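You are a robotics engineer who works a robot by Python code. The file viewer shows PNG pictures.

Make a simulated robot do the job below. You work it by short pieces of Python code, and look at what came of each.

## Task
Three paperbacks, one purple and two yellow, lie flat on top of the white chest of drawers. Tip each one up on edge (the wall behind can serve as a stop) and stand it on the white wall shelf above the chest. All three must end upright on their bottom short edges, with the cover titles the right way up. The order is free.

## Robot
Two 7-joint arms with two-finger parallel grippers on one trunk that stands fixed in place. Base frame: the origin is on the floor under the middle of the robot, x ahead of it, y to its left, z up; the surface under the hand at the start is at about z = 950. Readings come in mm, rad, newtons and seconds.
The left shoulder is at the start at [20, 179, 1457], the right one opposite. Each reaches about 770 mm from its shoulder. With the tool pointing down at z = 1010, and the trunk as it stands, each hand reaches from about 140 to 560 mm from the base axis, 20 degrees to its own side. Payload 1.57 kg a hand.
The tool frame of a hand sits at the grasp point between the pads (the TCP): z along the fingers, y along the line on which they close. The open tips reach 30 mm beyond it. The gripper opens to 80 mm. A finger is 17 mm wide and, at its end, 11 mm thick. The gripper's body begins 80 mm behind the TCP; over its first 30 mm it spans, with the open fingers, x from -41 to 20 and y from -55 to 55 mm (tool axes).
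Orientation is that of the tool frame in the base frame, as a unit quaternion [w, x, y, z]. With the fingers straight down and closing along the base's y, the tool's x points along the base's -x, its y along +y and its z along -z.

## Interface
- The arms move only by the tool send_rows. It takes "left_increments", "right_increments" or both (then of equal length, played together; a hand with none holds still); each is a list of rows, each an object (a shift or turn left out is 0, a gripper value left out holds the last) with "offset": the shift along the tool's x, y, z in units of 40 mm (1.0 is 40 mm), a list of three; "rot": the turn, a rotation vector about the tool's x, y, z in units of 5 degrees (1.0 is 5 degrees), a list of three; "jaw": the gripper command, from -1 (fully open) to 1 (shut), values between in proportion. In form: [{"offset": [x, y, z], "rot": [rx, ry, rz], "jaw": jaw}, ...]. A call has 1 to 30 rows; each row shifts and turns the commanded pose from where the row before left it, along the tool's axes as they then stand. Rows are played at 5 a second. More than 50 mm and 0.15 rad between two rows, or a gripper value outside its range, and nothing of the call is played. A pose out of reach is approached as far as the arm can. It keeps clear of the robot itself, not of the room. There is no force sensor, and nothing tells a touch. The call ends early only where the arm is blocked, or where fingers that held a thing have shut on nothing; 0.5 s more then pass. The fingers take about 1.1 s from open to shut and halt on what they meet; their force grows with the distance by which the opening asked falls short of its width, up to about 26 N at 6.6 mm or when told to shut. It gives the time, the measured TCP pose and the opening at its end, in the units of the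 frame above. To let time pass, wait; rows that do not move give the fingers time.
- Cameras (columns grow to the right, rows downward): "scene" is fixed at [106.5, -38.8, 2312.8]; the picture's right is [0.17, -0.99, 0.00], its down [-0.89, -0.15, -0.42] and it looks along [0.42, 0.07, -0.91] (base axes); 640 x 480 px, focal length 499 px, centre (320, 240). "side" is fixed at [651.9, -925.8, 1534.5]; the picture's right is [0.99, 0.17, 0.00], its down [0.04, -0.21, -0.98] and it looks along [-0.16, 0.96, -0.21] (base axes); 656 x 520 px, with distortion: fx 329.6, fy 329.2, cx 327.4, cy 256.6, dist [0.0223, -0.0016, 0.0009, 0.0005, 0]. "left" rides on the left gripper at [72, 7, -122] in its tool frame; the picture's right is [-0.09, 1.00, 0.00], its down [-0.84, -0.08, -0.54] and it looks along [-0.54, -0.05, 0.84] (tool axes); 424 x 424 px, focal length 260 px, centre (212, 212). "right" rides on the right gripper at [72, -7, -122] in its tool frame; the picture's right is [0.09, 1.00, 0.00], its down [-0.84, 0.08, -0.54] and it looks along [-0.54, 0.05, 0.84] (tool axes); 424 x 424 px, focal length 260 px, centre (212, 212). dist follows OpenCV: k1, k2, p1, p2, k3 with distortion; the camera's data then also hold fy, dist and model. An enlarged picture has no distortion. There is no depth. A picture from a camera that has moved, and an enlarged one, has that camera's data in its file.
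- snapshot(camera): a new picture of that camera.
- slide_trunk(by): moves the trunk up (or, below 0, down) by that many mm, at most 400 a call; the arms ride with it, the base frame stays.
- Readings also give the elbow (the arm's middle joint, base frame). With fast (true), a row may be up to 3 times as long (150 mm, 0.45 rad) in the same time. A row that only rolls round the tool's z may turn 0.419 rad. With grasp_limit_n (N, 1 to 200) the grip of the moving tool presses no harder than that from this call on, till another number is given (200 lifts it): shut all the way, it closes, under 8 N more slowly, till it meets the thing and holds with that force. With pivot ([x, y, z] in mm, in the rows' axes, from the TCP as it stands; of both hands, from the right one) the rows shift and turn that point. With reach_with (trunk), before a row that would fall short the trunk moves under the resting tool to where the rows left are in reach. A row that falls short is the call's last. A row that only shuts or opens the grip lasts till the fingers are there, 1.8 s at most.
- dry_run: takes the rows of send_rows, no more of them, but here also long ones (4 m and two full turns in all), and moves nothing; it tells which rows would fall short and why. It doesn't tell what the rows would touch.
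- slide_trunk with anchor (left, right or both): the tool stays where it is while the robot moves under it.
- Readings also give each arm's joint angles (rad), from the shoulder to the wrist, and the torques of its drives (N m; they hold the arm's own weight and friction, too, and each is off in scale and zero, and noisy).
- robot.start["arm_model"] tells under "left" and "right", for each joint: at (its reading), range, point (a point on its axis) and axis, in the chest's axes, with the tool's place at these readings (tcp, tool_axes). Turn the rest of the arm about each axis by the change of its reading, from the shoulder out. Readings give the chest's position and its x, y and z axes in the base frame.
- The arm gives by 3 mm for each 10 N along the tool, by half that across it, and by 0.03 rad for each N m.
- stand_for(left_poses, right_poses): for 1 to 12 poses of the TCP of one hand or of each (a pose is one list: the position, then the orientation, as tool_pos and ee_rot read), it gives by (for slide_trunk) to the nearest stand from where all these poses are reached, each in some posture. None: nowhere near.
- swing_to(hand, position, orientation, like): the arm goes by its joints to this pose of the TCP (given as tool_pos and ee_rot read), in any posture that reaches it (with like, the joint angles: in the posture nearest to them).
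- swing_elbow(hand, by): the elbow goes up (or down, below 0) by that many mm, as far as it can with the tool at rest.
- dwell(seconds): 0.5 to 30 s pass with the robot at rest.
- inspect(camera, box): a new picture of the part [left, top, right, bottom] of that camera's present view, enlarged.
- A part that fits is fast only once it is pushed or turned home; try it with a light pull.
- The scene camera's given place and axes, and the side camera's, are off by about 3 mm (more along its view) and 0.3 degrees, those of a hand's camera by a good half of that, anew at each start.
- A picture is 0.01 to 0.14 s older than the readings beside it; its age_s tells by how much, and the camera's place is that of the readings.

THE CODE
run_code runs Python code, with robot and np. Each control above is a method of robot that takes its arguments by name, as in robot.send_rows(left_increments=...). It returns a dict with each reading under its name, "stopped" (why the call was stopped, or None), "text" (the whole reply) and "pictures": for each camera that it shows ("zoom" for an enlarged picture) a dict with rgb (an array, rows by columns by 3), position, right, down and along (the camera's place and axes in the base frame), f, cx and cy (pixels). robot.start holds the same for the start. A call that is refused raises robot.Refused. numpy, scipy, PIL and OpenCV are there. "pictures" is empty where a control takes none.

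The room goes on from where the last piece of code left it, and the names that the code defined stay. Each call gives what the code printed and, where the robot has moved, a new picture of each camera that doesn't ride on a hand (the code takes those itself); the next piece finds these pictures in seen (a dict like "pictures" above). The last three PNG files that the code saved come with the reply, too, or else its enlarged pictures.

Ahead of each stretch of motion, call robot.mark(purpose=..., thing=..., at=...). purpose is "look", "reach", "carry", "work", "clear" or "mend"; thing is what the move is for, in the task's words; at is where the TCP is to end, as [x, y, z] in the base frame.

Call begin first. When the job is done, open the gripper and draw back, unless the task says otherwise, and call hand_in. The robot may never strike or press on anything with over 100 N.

Request:
begin()

```text
The code runs in /workdir/runs/start0.
clock: 0.0
left_tool_pos: [325.9, 90.6, 1647.5]
left_ee_rot: [0.001, 0.0, 1.0, 0.0]
left_width: 79.8
left_joint angles: [2.779, 0.243, -2.192, 1.056, -0.482, 2.011, -2.461]
left_joint torques: [7.32, 0.69, 1.73, -3.68, 0.02, 0.08, -0.12]
left_elbow: [138.3, 228.6, 1720.9]
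right_tool_pos: [359.3, -178.2, 1619.7]
right_ee_rot: [0.0, 0.001, 1.0, 0.0]
right_width: 80.0
right_joint angles: [2.698, 0.454, -2.175, 1.124, -0.691, 2.011, -2.587]
right_joint torques: [9.34, -2.39, 2.52, -2.95, -0.02, 0.11, 0.01]
right_elbow: [149.3, -285.8, 1696.5]
trunk travel left (down, up): [-510.0, 60.0]
chest position: [0.5, -0.1, 1456.1]
chest axes: [[1.0, 0.0, 0.0], [0.0, 1.0, 0.0], [0.0, 0.0, 1.0]]
at 0 s; pictures: scene, side
```

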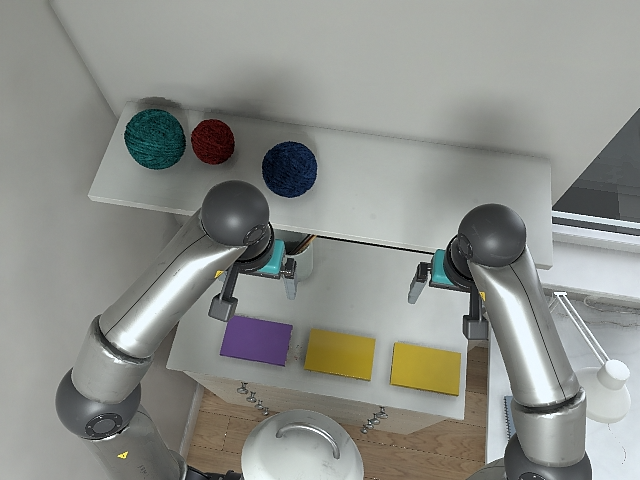

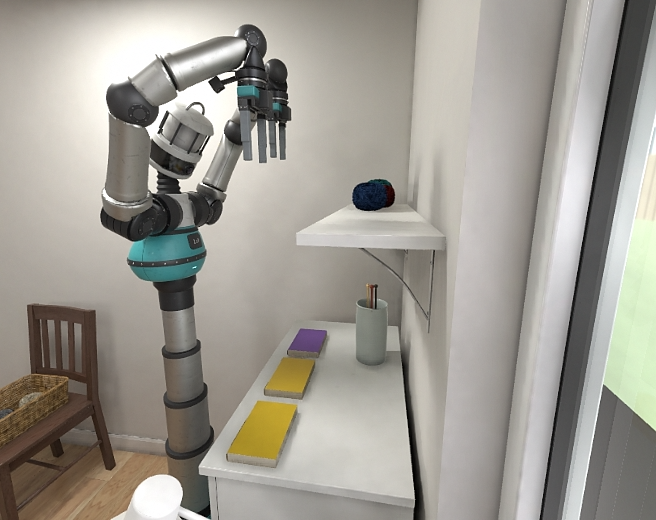

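```python
from PIL import Image
import json
S=robot.start
print(S.keys())
print(json.dumps(S['arm_model'],default=lambda o:o.tolist()))
for k,v in S['pictures'].items(): print(k,{a:b for a,b in v.items() if a!='rgb'})
r=robot.inspect(camera='scene',box=[205,295,385,405]); Z1=r['pictures']['zoom']
print({a:b for a,b in Z1.items() if a!='rgb'},Z1['rgb'].shape)
r=robot.inspect(camera='scene',box=[300,305,480,415]); Z2=r['pictures']['zoom']
r=robot.inspect(camera='side',box=[190,300,430,510]); Z3=r['pictures']['zoom']
```

```text
dict_keys(['stopped', 'text', 'clock', 'left_tool_pos', 'left_ee_rot', 'left_width', 'left_joint angles', 'left_joint torques', 'left_elbow', 'right_tool_pos', 'right_ee_rot', 'right_width', 'right_joint angles', 'right_joint torques', 'right_elbow', 'trunk travel left (down, up)', 'chest position', 'chest axes', 'pictures', 'arm_model'])
{"left": {"at": [2.77839, 0.24278, -2.19144, 1.05627, -0.48223, 2.00992, -2.46091], "range": [[-1.15192, 2.96706], [-0.40143, 2.56563], [-2.56563, 2.56563], [0.03491, 2.51327], [-2.86234, 2.86234], [-2.00713, 2.00713], [-3.00197, 3.00197]], "point": [[20.0, 113.2, 0.0], [20.0, 179.2, 0.0], [50.1, 200.2, 79.3], [137.8, 226.9, 263.6], [198.2, 194.8, 322.9], [326.8, 90.8, 400.7], [326.8, 90.7, 345.7]], "axis": [[0.0, -1.0, 0.0], [-0.9348, 0.0, 0.3552], [-0.3448, -0.2403, -0.9074], [0.7108, 0.5645, -0.4196], [-0.7034, 0.5692, -0.4258], [0.6291, 0.7773, 0.0], [-0.0005, 0.0005, 1.0]], "slides": [false, false, false, false, false, false, false], "tcp": [326.9, 90.7, 190.7], "tool_axes": [[-1.0, -0.0002, -0.0005], [-0.0002, 1.0, -0.0005], [0.0005, -0.0005, -1.0]]}, "right": {"at": [2.69915, 0.45309, -2.17555, 1.12347, -0.69185, 2.00992, -2.58588], "range": [[-1.15192, 2.96706], [-0.40143, 2.56563], [-2.56563, 2.56563], [0.03491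, 2.51327], [-2.86234, 2.86234], [-2.00713, 2.00713], [-3.00197, 3.00197]], "point": [[20.0, -113.2, 0.0], [20.0, -179.2, 0.0], [53.6, -217.5, 71.0], [151.0, -285.7, 238.9], [218.8, -264.9, 295.3], [359.3, -177.6, 373.0], [359.3, -177.6, 318.0]], "axis": [[0.0, -1.0, 0.0], [0.9037, 0.0, -0.4282], [0.385, -0.4377, 0.8125], [-0.6369, 0.5112, 0.5771], [0.7688, 0.4775, 0.4254], [-0.5275, 0.8495, -0.0002], [0.0003, 0.0, -1.0]], "slides": [false, false, false, false, false, false, false], "tcp": [359.4, -177.6, 163.0], "tool_axes": [[-1.0, 0.0, -0.0003], [0.0, 1.0, 0.0], [0.0003, 0.0, -1.0]]}}
scene {'position': array([ 106.5,  -38.8, 2312.8]), 'right': array([ 0.1668, -0.986 ,  0.    ]), 'down': array([-0.894 , -0.1512, -0.4218]), 'along': array([ 0.4159,  0.0703, -0.9067]), 'f': 498.7, 'cx': 320.0, 'cy': 240.0, 'age_s': 0.098}
right {'position': array([ 287.1, -185.6, 1740.6]), 'right': array([-9.320e-02,  9.956e-01, -2.000e-04]), 'down': array([0.8367, 0.0785, 0.5419]), 'along': array([ 0.5396,  0.0503, -0.8404]), 'f': 260.5, 'cx': 212.0, 'cy': 212.0, 'age_s': 0.085}
left {'position': array([ 255. ,   97.5, 1768.6]), 'right': array([ 0.0927,  0.9957, -0.0023]), 'down': array([ 0.8368, -0.0766,  0.5421]), 'along': array([ 0.5396, -0.0522, -0.8404]), 'f': 260.5, 'cx': 212.0, 'cy': 212.0, 'age_s': 0.112}
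side {'position': array([ 651.9, -925.8, 1534.5]), 'right': array([0.9859, 0.1671, 0.    ]), 'down': array([ 0.0354, -0.2091, -0.9773]), 'along': array([-0.1633,  0.9635, -0.2121]), 'f': 329.6, 'cx': 327.4, 'cy': 256.6, 'fy': 329.2, 'dist': array([ 0.0223, -0.0016,  0.0009,  0.0005,  0.    ]), 'model': 'radial', 'age_s': 0.107}
{'position': array([ 106.5,  -38.8, 2312.8]), 'right': array([ 0.1668, -0.986 ,  0.    ]), 'down': array([-0.894 , -0.1512, -0.4218]), 'along': array([ 0.4159,  0.0703, -0.9067]), 'f': 1773.3, 'cx': 408.9, 'cy': -151.1, 'age_s': 0.098} (480, 640, 3)
at 0 s; pictures: 002_zoom.png, 003_zoom.png, 004_zoom.png
```

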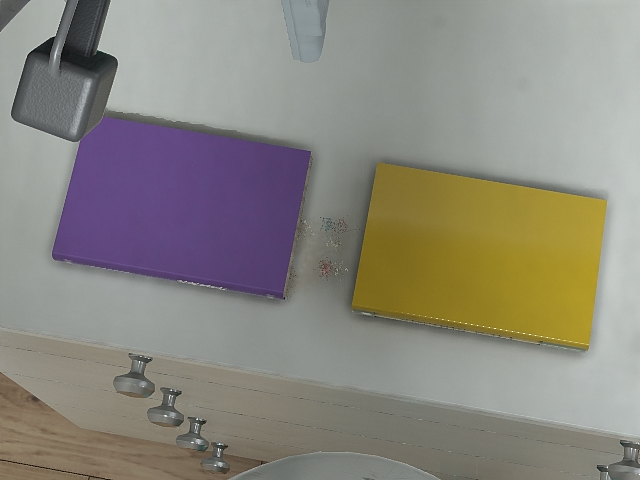

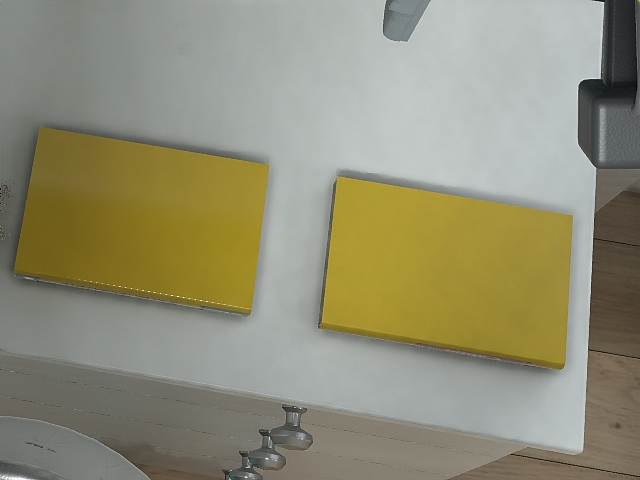

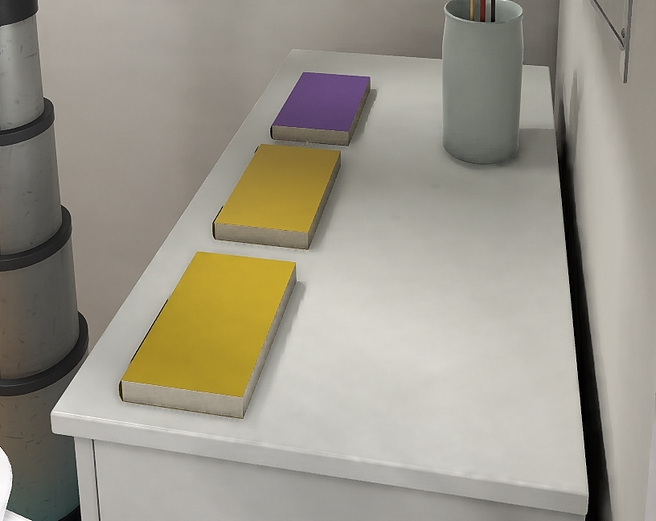

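```python
L0=robot.snapshot(camera='left')['pictures']['left']; R0=robot.snapshot(camera='right')['pictures']['right']
Image.fromarray(np.hstack([L0['rgb'],R0['rgb']])).resize((1696,848),Image.LANCZOS).save('a.png')
ims=[]
for b in ([215,340,295,375],[298,355,378,390],[385,370,465,405]):
    z=robot.inspect(camera='scene',box=b)['pictures']['zoom']; ims.append(z['rgb']); print(z['rgb'].shape,z['f'])
Image.fromarray(np.vstack([i[100:380] for i in ims])).resize((1280,1680),Image.LANCZOS).save('b.png')
```

```text
(480, 640, 3) 3989.9
(480, 640, 3) 3989.9
(480, 640, 3) 3989.9
at 0 s; pictures: a.png, b.png
```

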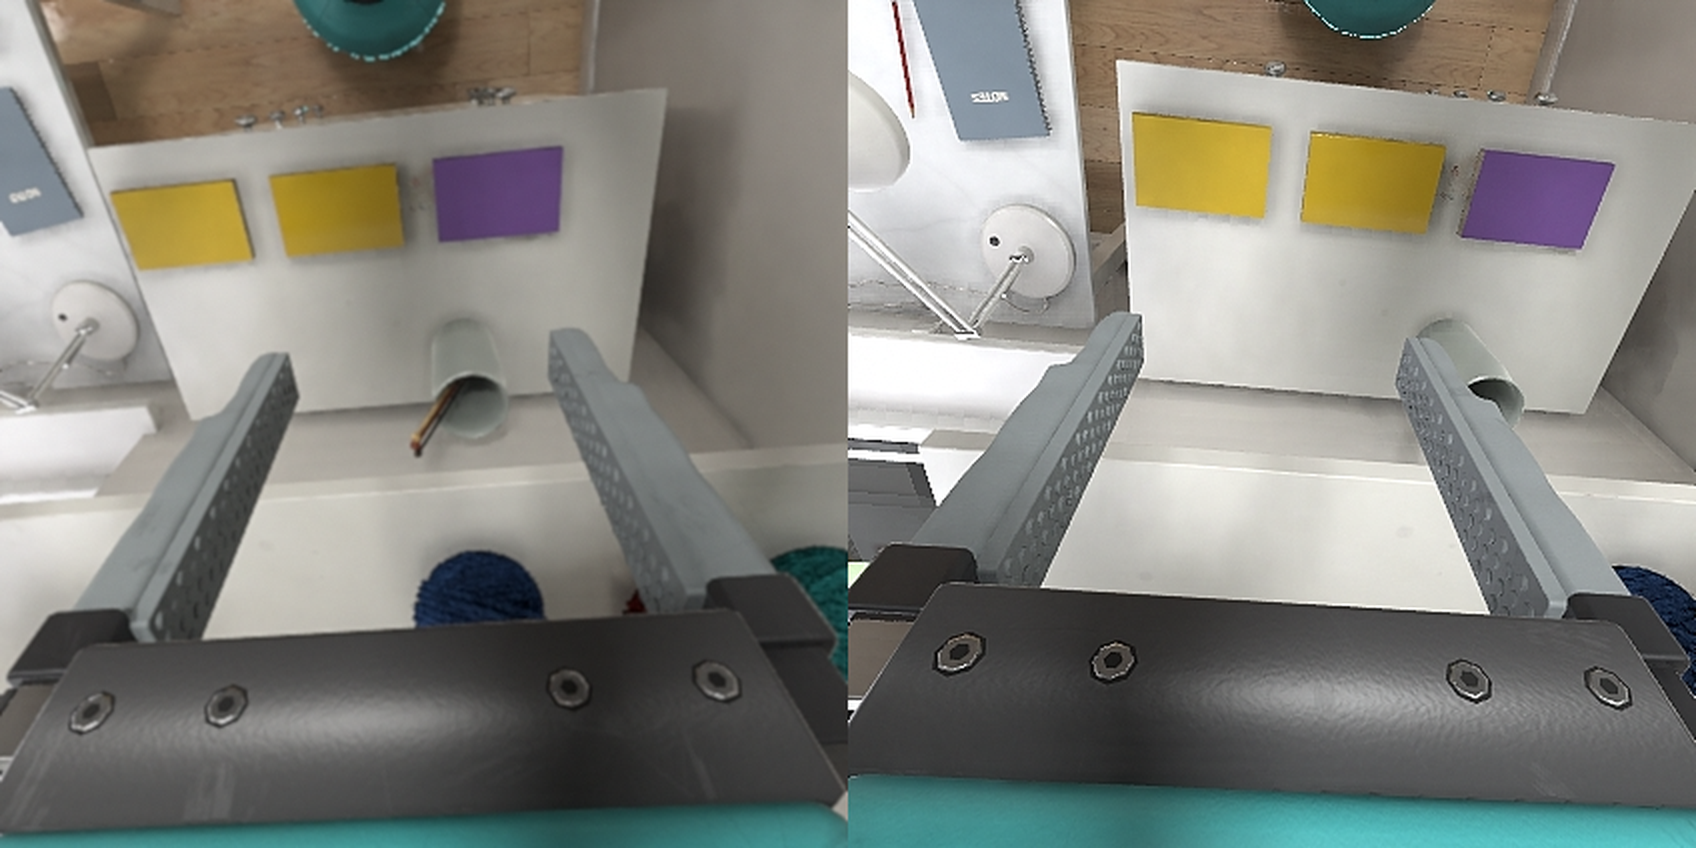

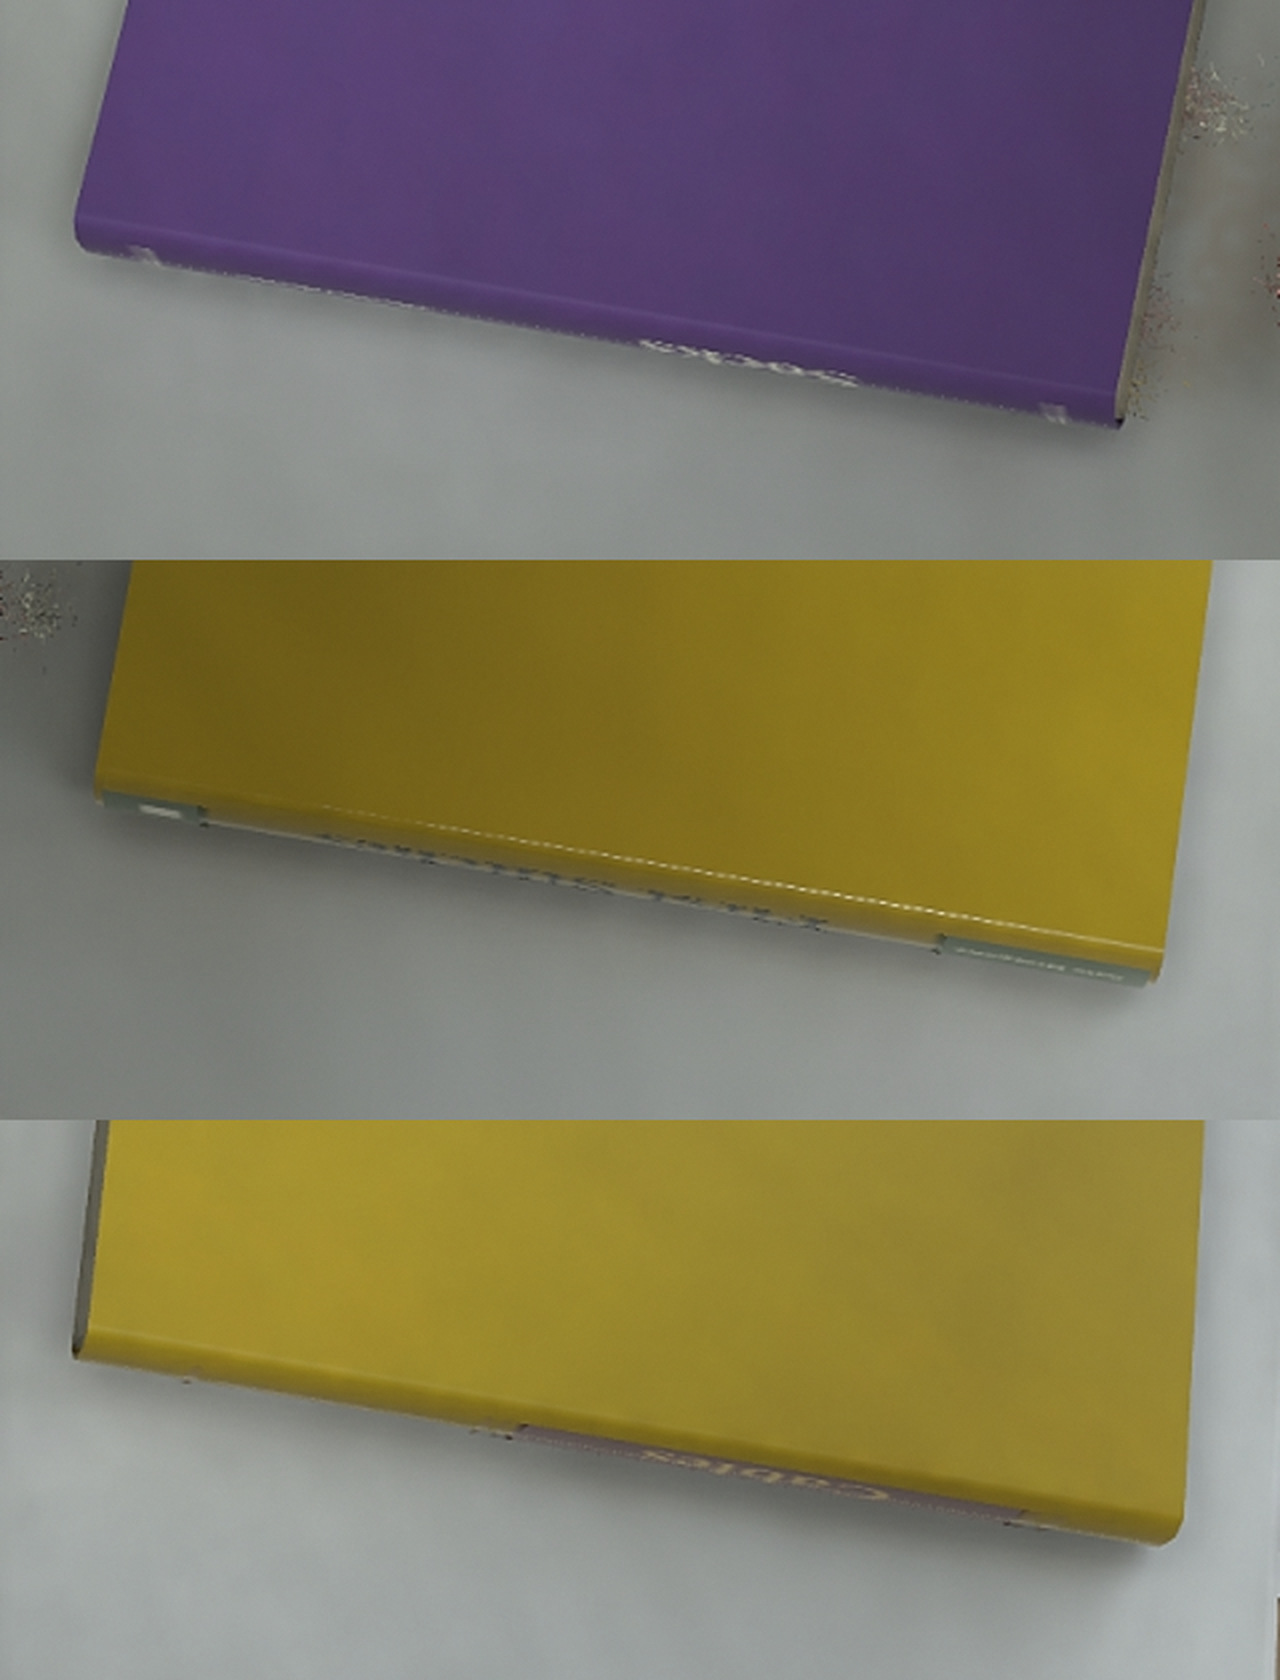

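```python
import cv2
def ray(P,u,v):
    if 'dist' in P and P.get('dist') is not None:
        K=np.array([[P['f'],0,P['cx']],[0,P.get('fy',P['f']),P['cy']],[0,0,1.]])
        x,y=cv2.undistortPoints(np.array([[[u,v]]],float),K,np.array(P['dist']))[0,0]
    else:
        x,y=(u-P['cx'])/P['f'],(v-P['cy'])/P.get('fy',P['f'])
    d=P['along']+x*P['right']+y*P['down']; return np.array(P['position'],float),d/np.linalg.norm(d)
def onpl(P,u,v,val,ax=2):
    o,d=ray(P,u,v); return o+d*(val-o[ax])/d[ax]
def tri(*obs):
    A=np.zeros((3,3));b=np.zeros(3);rs=[ray(*o) for o in obs]
    for o,d in rs:
        M=np.eye(3)-np.outer(d,d);A+=M;b+=M@o
    p=np.linalg.solve(A,b)
    return p.round(1),[round(float(np.linalg.norm(np.cross(p-o,d))),1) for o,d in rs]
def proj(P,p):
    q=np.array(p,float)-P['position'];x,y,z=q@P['right'],q@P['down'],q@P['along'];x/=z;y/=z
    if 'dist' in P and P.get('dist') is not None:
        k1,k2,p1,p2,k3=P['dist'];r2=x*x+y*y;s=1+k1*r2+k2*r2*r2
        x,y=x*s+2*p1*x*y+p2*(r2+2*x*x),y*s+p1*(r2+2*y*y)+2*p2*x*y
    return np.array([P['cx']+P['f']*x,P['cy']+P.get('fy',P['f'])*y])
np.set_printoptions(suppress=True,precision=3,linewidth=160)
SC=S['pictures']['scene'];SD=S['pictures']['side']
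print('purple',tri((Z1,311,151),(Z3,349,131)),tri((Z1,287,292),(Z3,273,126)),tri((Z1,54,253),(Z3,303,72)))
print('mid',tri((Z1,607,200),(Z3,309,232)),tri((Z1,377,163),(Z3,340,150)),tri((Z1,353,305),(Z3,260,144)),tri((Z1,589,343),(Z3,215,223)))
print('right',tri((Z2,573,215),(Z3,243,397)),tri((Z2,338,177),(Z3,296,262)),tri((Z2,322,323),(Z3,197,252)),tri((Z2,566,362),(Z3,122,380)))
print('chest FR corner',tri((Z2,583,452),(Z3,51,413)))
Z4=robot.inspect(camera='side',box=[280,165,460,345])['pictures']['zoom']
Z5=robot.inspect(camera='scene',box=[400,130,600,290])['pictures']['zoom']
Z6=robot.inspect(camera='scene',box=[260,200,460,320])['pictures']['zoom']
```

```text
purple (array([451. ,  95.3, 974. ]), [3.6, 3.6]) (array([343.5,  92.8, 972.8]), [2.9, 2.9]) (array([341.9, 271.2, 973.2]), [3.7, 3.7])
mid (array([ 451.2, -134.3,  974.7]), [3.4, 3.4]) (array([449.7,  43.3, 974.6]), [4.0, 4.0]) (array([341.4,  42.1, 973.5]), [3.8, 3.8]) (array([ 343.3, -134.5,  973.8]), [3.7, 3.7])
right (array([ 451.1, -364.2,  976.3]), [3.1, 3.1]) (array([ 450.3, -187. ,  975.3]), [3.3, 3.3]) (array([ 341.6, -186.9,  973.7]), [2.9, 2.9]) (array([ 343.4, -364.5,  976.4]), [2.9, 2.9])
chest FR corner (array([ 287. , -385.2,  953.4]), [2.2, 2.2])
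at 0 s; pictures: 010_zoom.png, 011_zoom.png, 012_zoom.png
```

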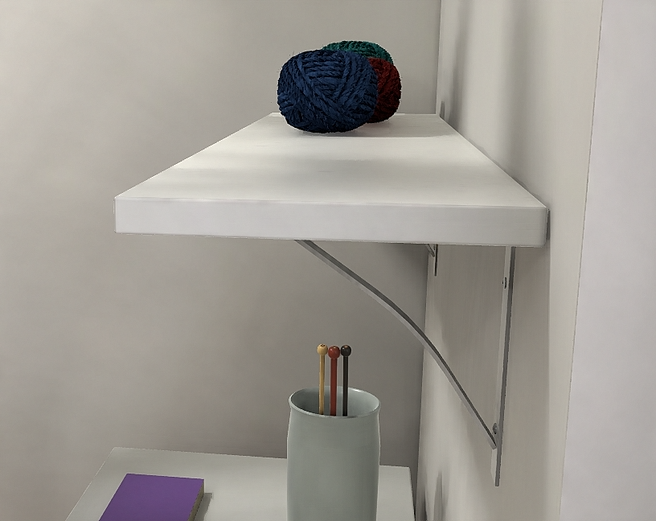

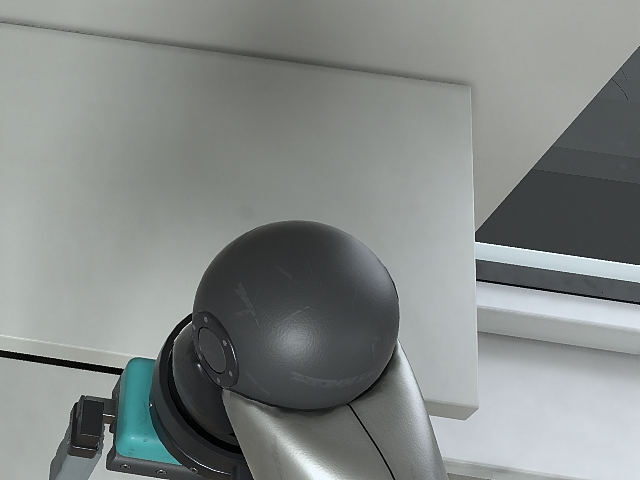

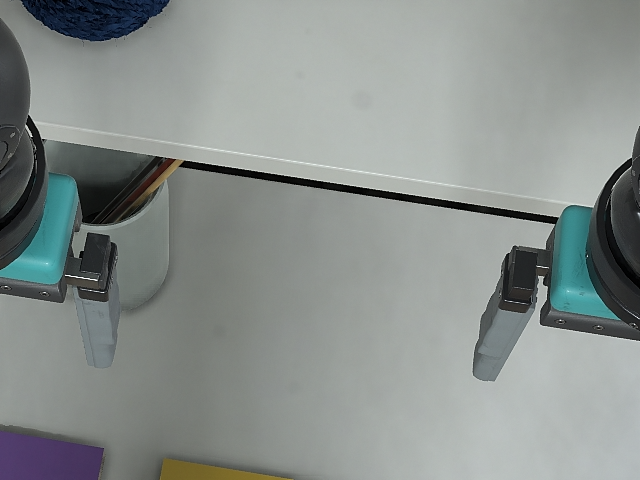

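```python
print('shelf FR top',tri((Z5,478,407),(Z4,116,198)),'BR top',tri((Z5,470,87),(Z4,546,209)),'FR bottom',tri((Z5,467,419),(Z4,116,233)))
print('shelf FL',tri((SC,88,196),(Z4,272,113)),'BL',tri((SC,127,101),(Z4,438,114)))
h=lambda u,v:(u/2,v/2)
print('chest FR',tri((Z2,583,452),(Z3,51,413),(L0,44,74.5),(R0,(1117-848)/2,30.5)))
print('chest BL',tri((Z3,549,67),(R0,(1584-848)/2,207)),'BR',tri((Z3,588,496),(L0,96,210)))
print('chest FL',tri((Z3,292,49),(L0,333.5,44),(SC,166,367)))
for z in (950,953):
  print(z,'back edge',onpl(Z6,190,167,z),onpl(Z6,550,223,z),onpl(Z3,588,496,z),onpl(Z3,549,67,z))
print('cup rim centre',tri((Z4,334,403),(L0,236,202)), 'cup base',onpl(Z3,481,148,952),onpl(Z3,444,148,952),onpl(Z3,519,148,952))
print('needle',tri((Z4,322,349),(L0,208,220)))
print('blue',tri((SC,289,169),(Z4,328,90)),onpl(SC,317,172,1460),'red',tri((SC,213,142),(Z4,367,88)))
# hand cams
print('mid corners',tri((Z1,607,200),(Z3,309,232),(L0,288/2,257/2),(R0,(1302-848)/2,222/2)))
print('mid corners',tri((Z1,607,200),(L0,288/2,257/2),(R0,(1302-848)/2,222/2)))
Z7=robot.inspect(camera='side',box=[215,390,325,480])['pictures']['zoom']
Z8=robot.inspect(camera='side',box=[250,320,350,405])['pictures']['zoom']
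Z9=robot.inspect(camera='side',box=[330,310,530,520])['pictures']['zoom']
```

```text
shelf FR top (array([ 515.4, -405.2, 1458.2]), [3.1, 3.1]) BR top (array([ 749.8, -403.6, 1459.6]), [4.9, 4.9]) FR bottom (array([ 515.4, -406.7, 1438.3]), [3.2, 3.2])
shelf FL (array([ 513.7,  493.7, 1457. ]), [3.2, 3.2]) BL (array([ 752.4,  495. , 1458.2]), [3.5, 3.5])
chest FR (array([ 282.9, -381.9,  949.1]), [7.2, 0.6, 2.7, 6.0])
chest BL (array([728.1, 421. , 941.9]), [1.9, 1.9]) BR (array([ 730. , -383.4,  949.4]), [2.5, 2.5])
chest FL (array([285.7, 413.3, 949.1]), [4.1, 2.0, 4.6])
950 back edge [740.538  70.288 950.   ] [ 739.604 -269.101  950.   ] [ 727.583 -385.404  950.   ] [728.676 405.534 950.   ]
953 back edge [739.142  70.048 953.   ] [ 738.21  -268.594  953.   ] [ 727.194 -388.178  953.   ] [728.282 398.7   953.   ]
cup rim centre (array([ 625.5,  127.7, 1146.5]), [1.9, 1.9]) cup base [626.706 116.462 952.   ] [576.954 108.029 952.   ] [677.803 125.122 952.   ]
needle (array([ 615. ,   51.7, 1235.5]), [4.1, 4.1])
blue (array([ 611.4,  107. , 1503.5]), [3.7, 3.7]) [ 645.582   58.46  1460.   ] red (array([ 650.9,  267.7, 1500.7]), [2.9, 2.9])
mid corners (array([ 448.1, -130.5,  971.3]), [7.5, 1.3, 2.2, 7.4])
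mid corners (array([ 447.4, -129.9,  975.9]), [7.2, 2.6, 7.5])
at 0 s; pictures: 013_zoom.png, 014_zoom.png, 015_zoom.png
```

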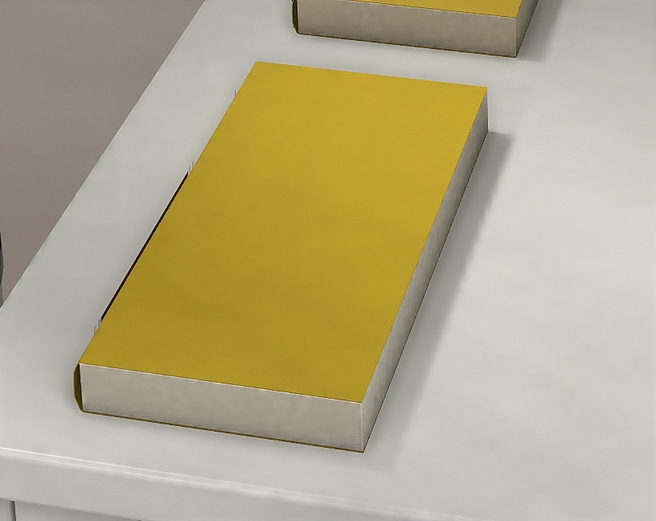

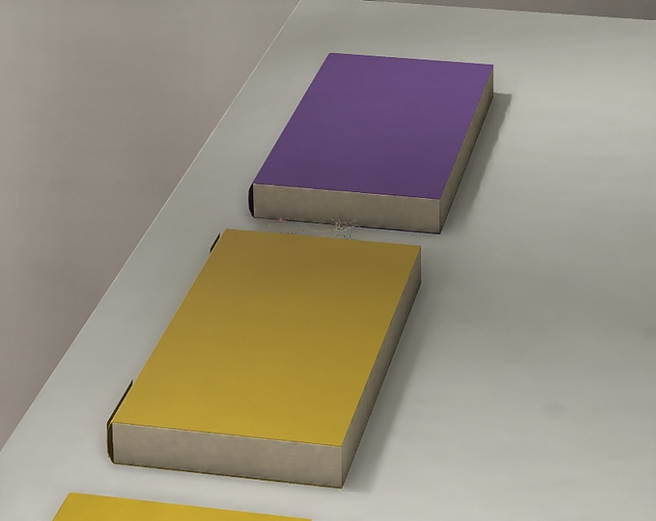

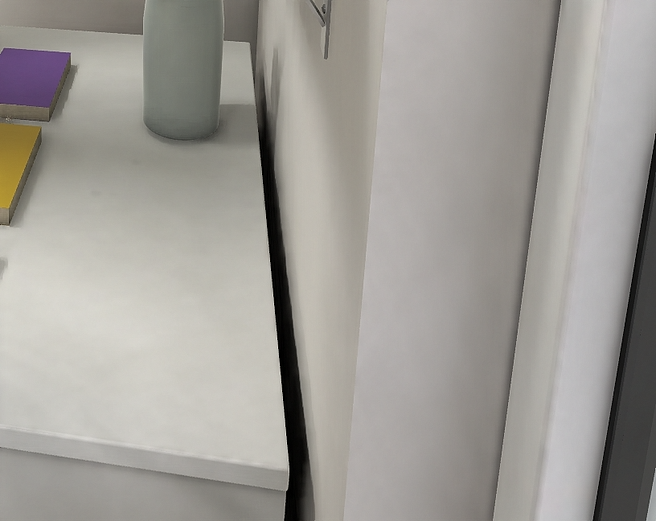

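```python
F1=robot.inspect(camera='side',box=[225,100,305,170])['pictures']['zoom']
F2=robot.inspect(camera='side',box=[190,15,330,170])['pictures']['zoom']
F3=robot.inspect(camera='scene',box=[385,250,465,310])['pictures']['zoom']
F4=robot.inspect(camera='scene',box=[250,245,330,305])['pictures']['zoom']
from scipy.spatial.transform import Rotation as Rot
def q2R(q): return Rot.from_quat([q[1],q[2],q[3],q[0]]).as_matrix()
def R2q(R):
    q=Rot.from_matrix(R).as_quat(); return [q[3],q[0],q[1],q[2]]
def draw(P,segs,sc=2,col=(255,0,0),img=None):
    im=cv2.resize(P['rgb'],None,fx=sc,fy=sc,interpolation=cv2.INTER_CUBIC) if img is None else img
    for a,b in segs:
        pa,pb=proj(P,a)*sc,proj(P,b)*sc
        cv2.line(im,tuple(int(round(x*16)) for x in pa),tuple(int(round(x*16)) for x in pb),col,1,cv2.LINE_AA,4)
    return im
def tipsegs(p,R,w):
    out=[]
    for s in(1,-1):
        c=[np.array(p)+R@np.array([x,s*(w/2+y),30]) for x,y in((-8.5,0),(8.5,0),(8.5,11),(-8.5,11))]
        out+=[(c[i],c[(i+1)%4]) for i in range(4)]
    return out
sg=[]
for hnd in('left','right'): sg+=tipsegs(S[hnd+'_tool_pos'],q2R(S[hnd+'_ee_rot']),80)
Image.fromarray(draw(F1,sg)).save('a.png');Image.fromarray(draw(F2,sg)).save('b.png')
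Image.fromarray(np.hstack([draw(F4,sg)[:,300:1100],draw(F3,sg)[:,200:1000]])).save('c.png')
```

```text
at 0 s; pictures: a.png, b.png, c.png
```

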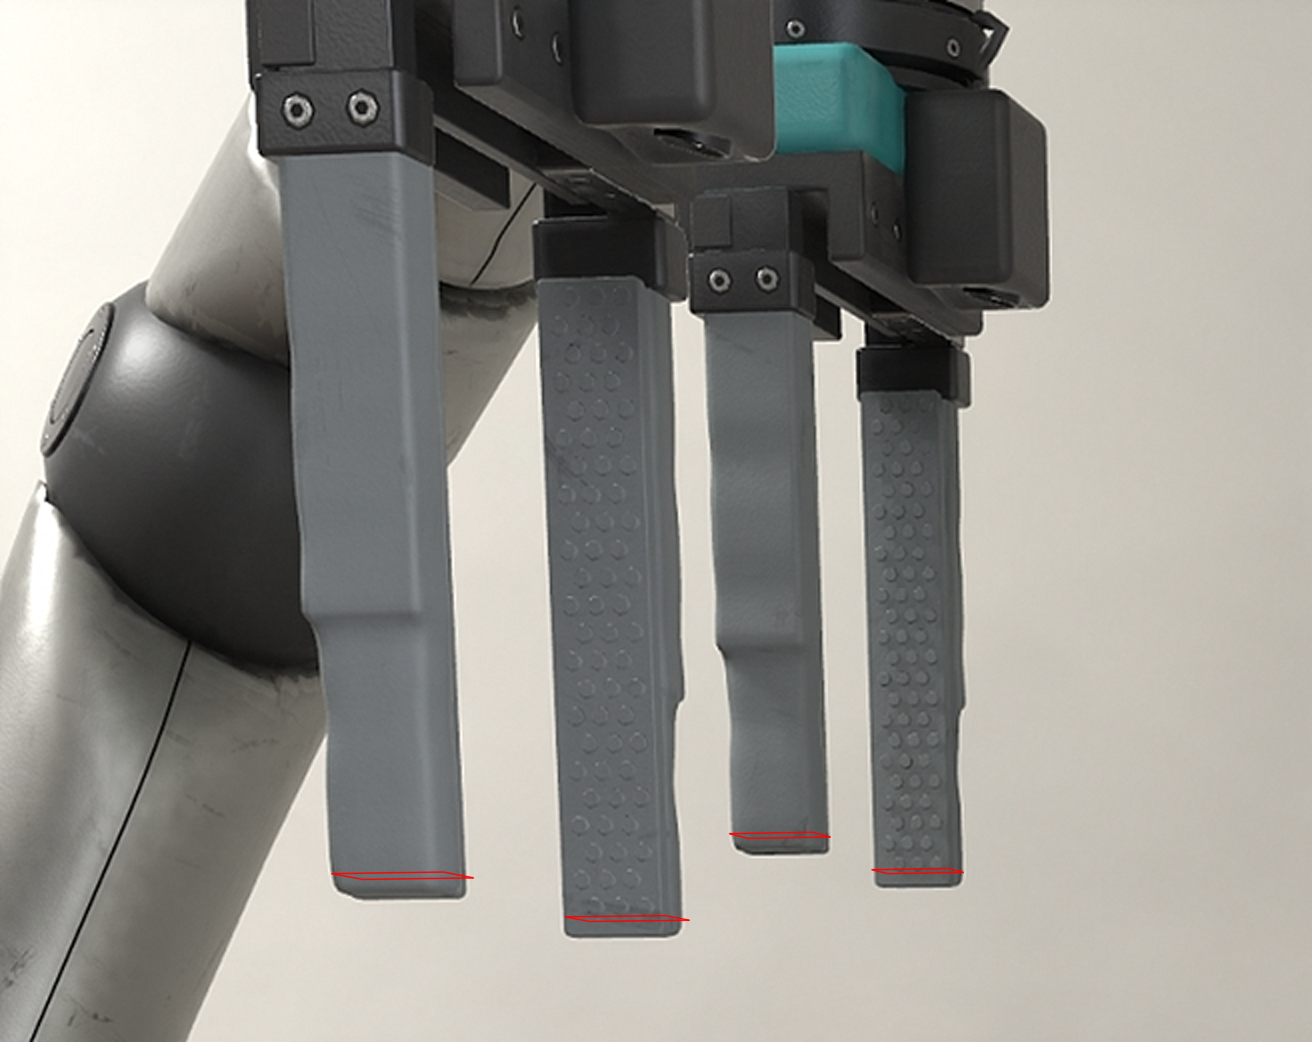

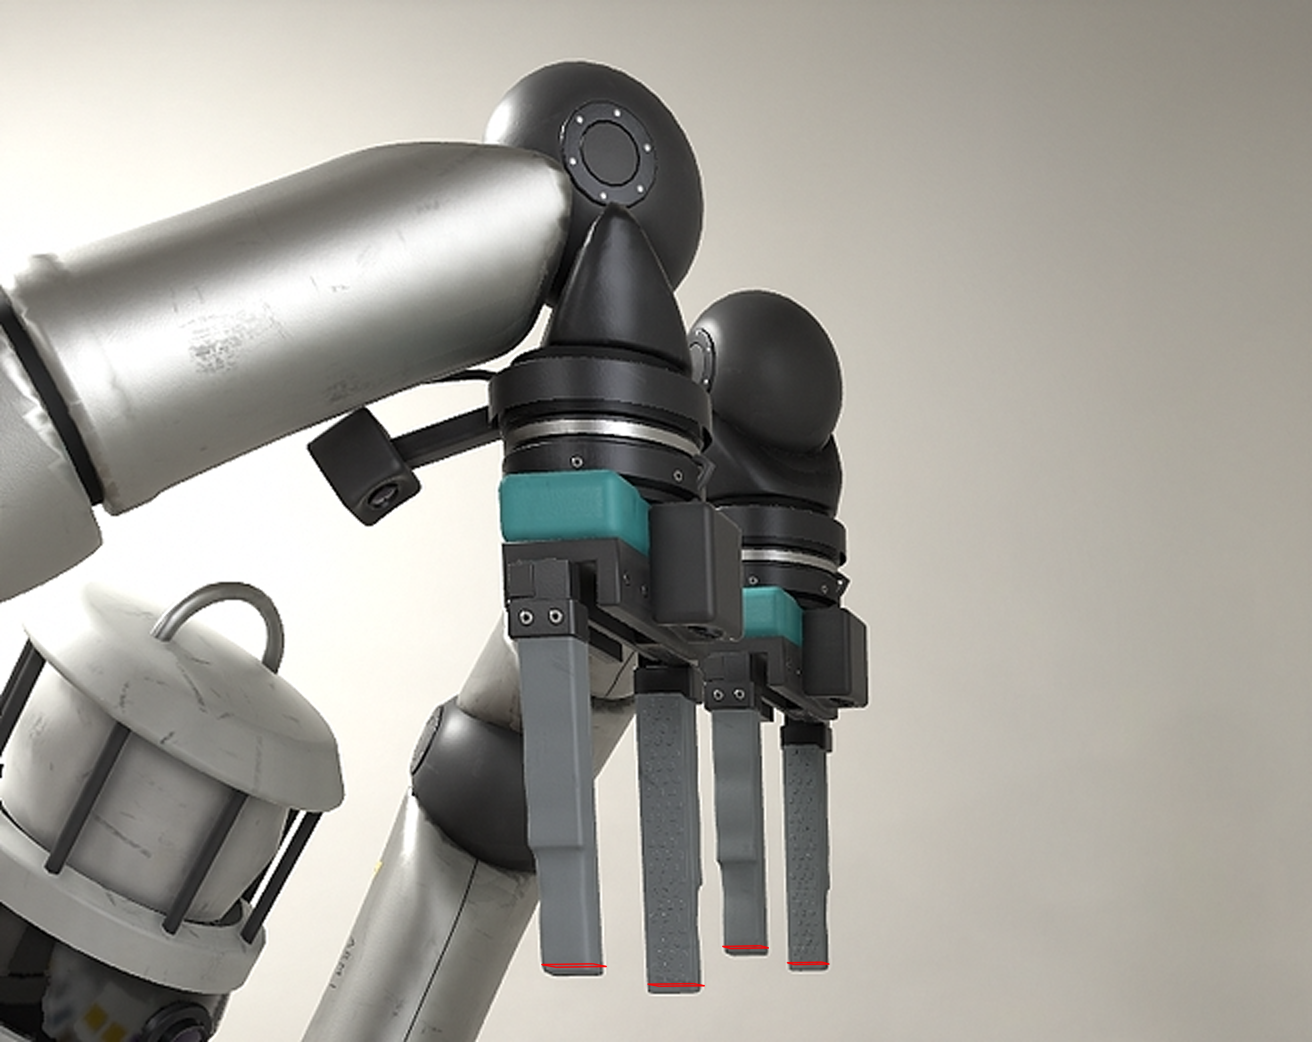

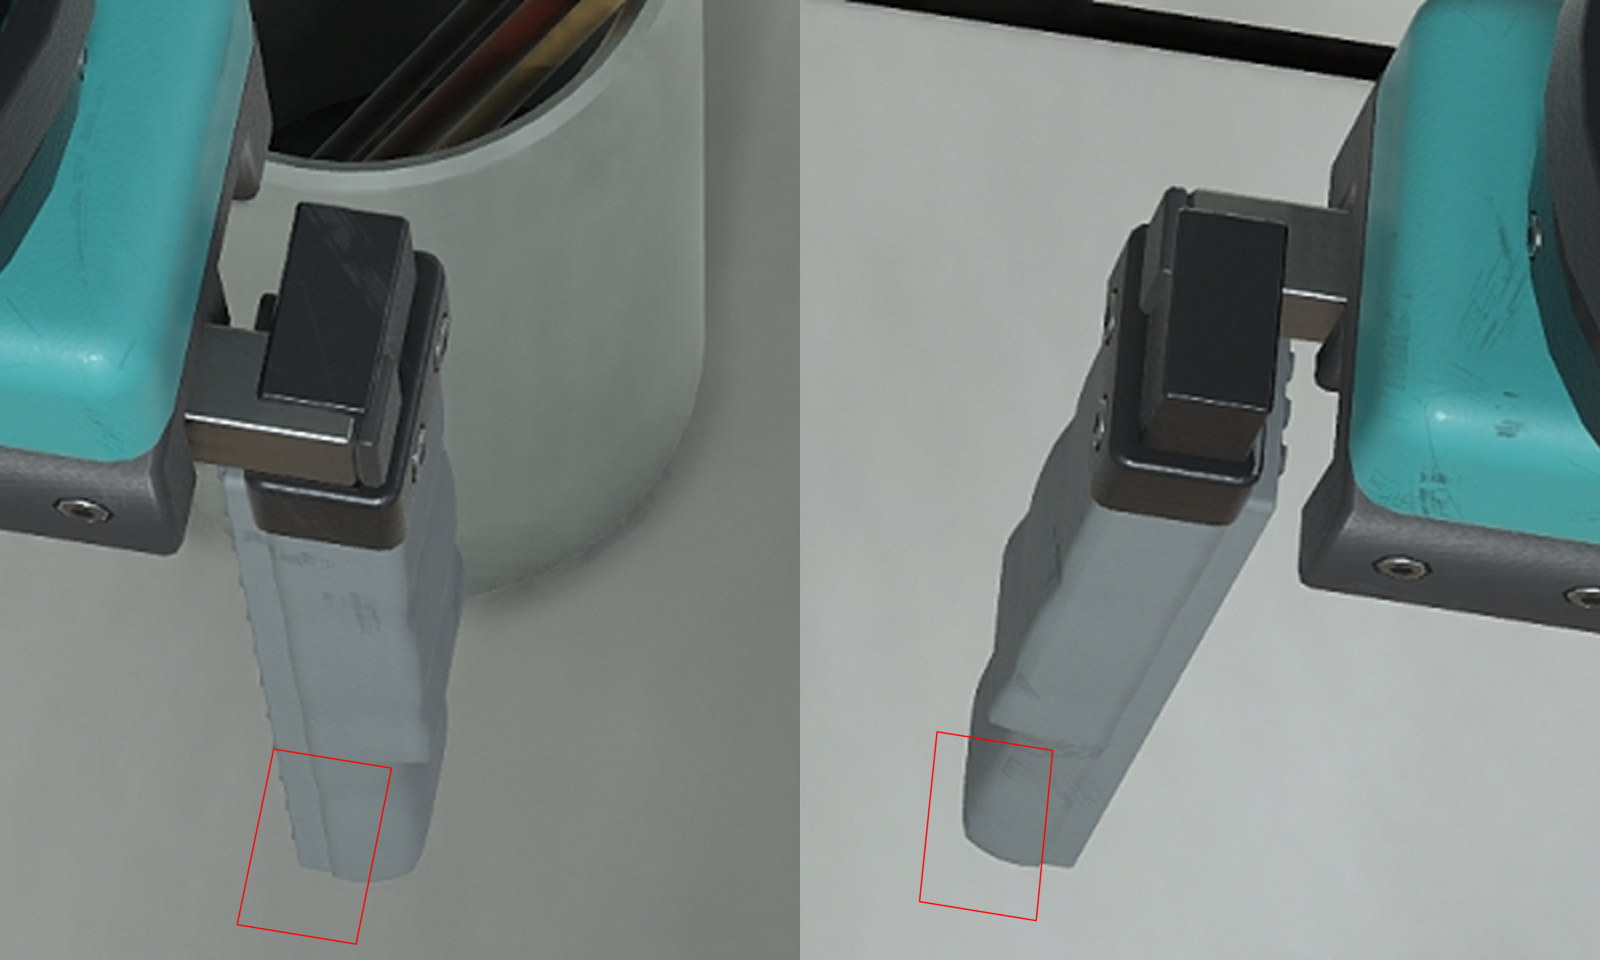

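```python
HL1=robot.inspect(camera='left',box=[35,20,175,160])['pictures']['zoom']
HL2=robot.inspect(camera='left',box=[185,20,345,180])['pictures']['zoom']
HR1=robot.inspect(camera='right',box=[125,15,245,135])['pictures']['zoom']
HR2=robot.inspect(camera='right',box=[275,35,395,155])['pictures']['zoom']
up=lambda P:cv2.resize(P['rgb'],None,fx=2,fy=2,interpolation=cv2.INTER_CUBIC)
Image.fromarray(np.hstack([up(HL1),up(HL2)])).save('a.png');Image.fromarray(np.hstack([up(HR1),up(HR2)])).save('b.png')
Image.fromarray(np.vstack([up(Z1)[160:760],up(Z2)[200:960]])).save('c.png')
print(HL1['position'],HL2['position'],L0['position'],HR1['position'],R0['position'])
```

```text
[ 255.    97.5 1768.6] [ 255.    97.5 1768.6] [ 255.    97.5 1768.6] [ 287.1 -185.6 1740.6] [ 287.1 -185.6 1740.6]
at 0 s; pictures: a.png, b.png, c.png
```

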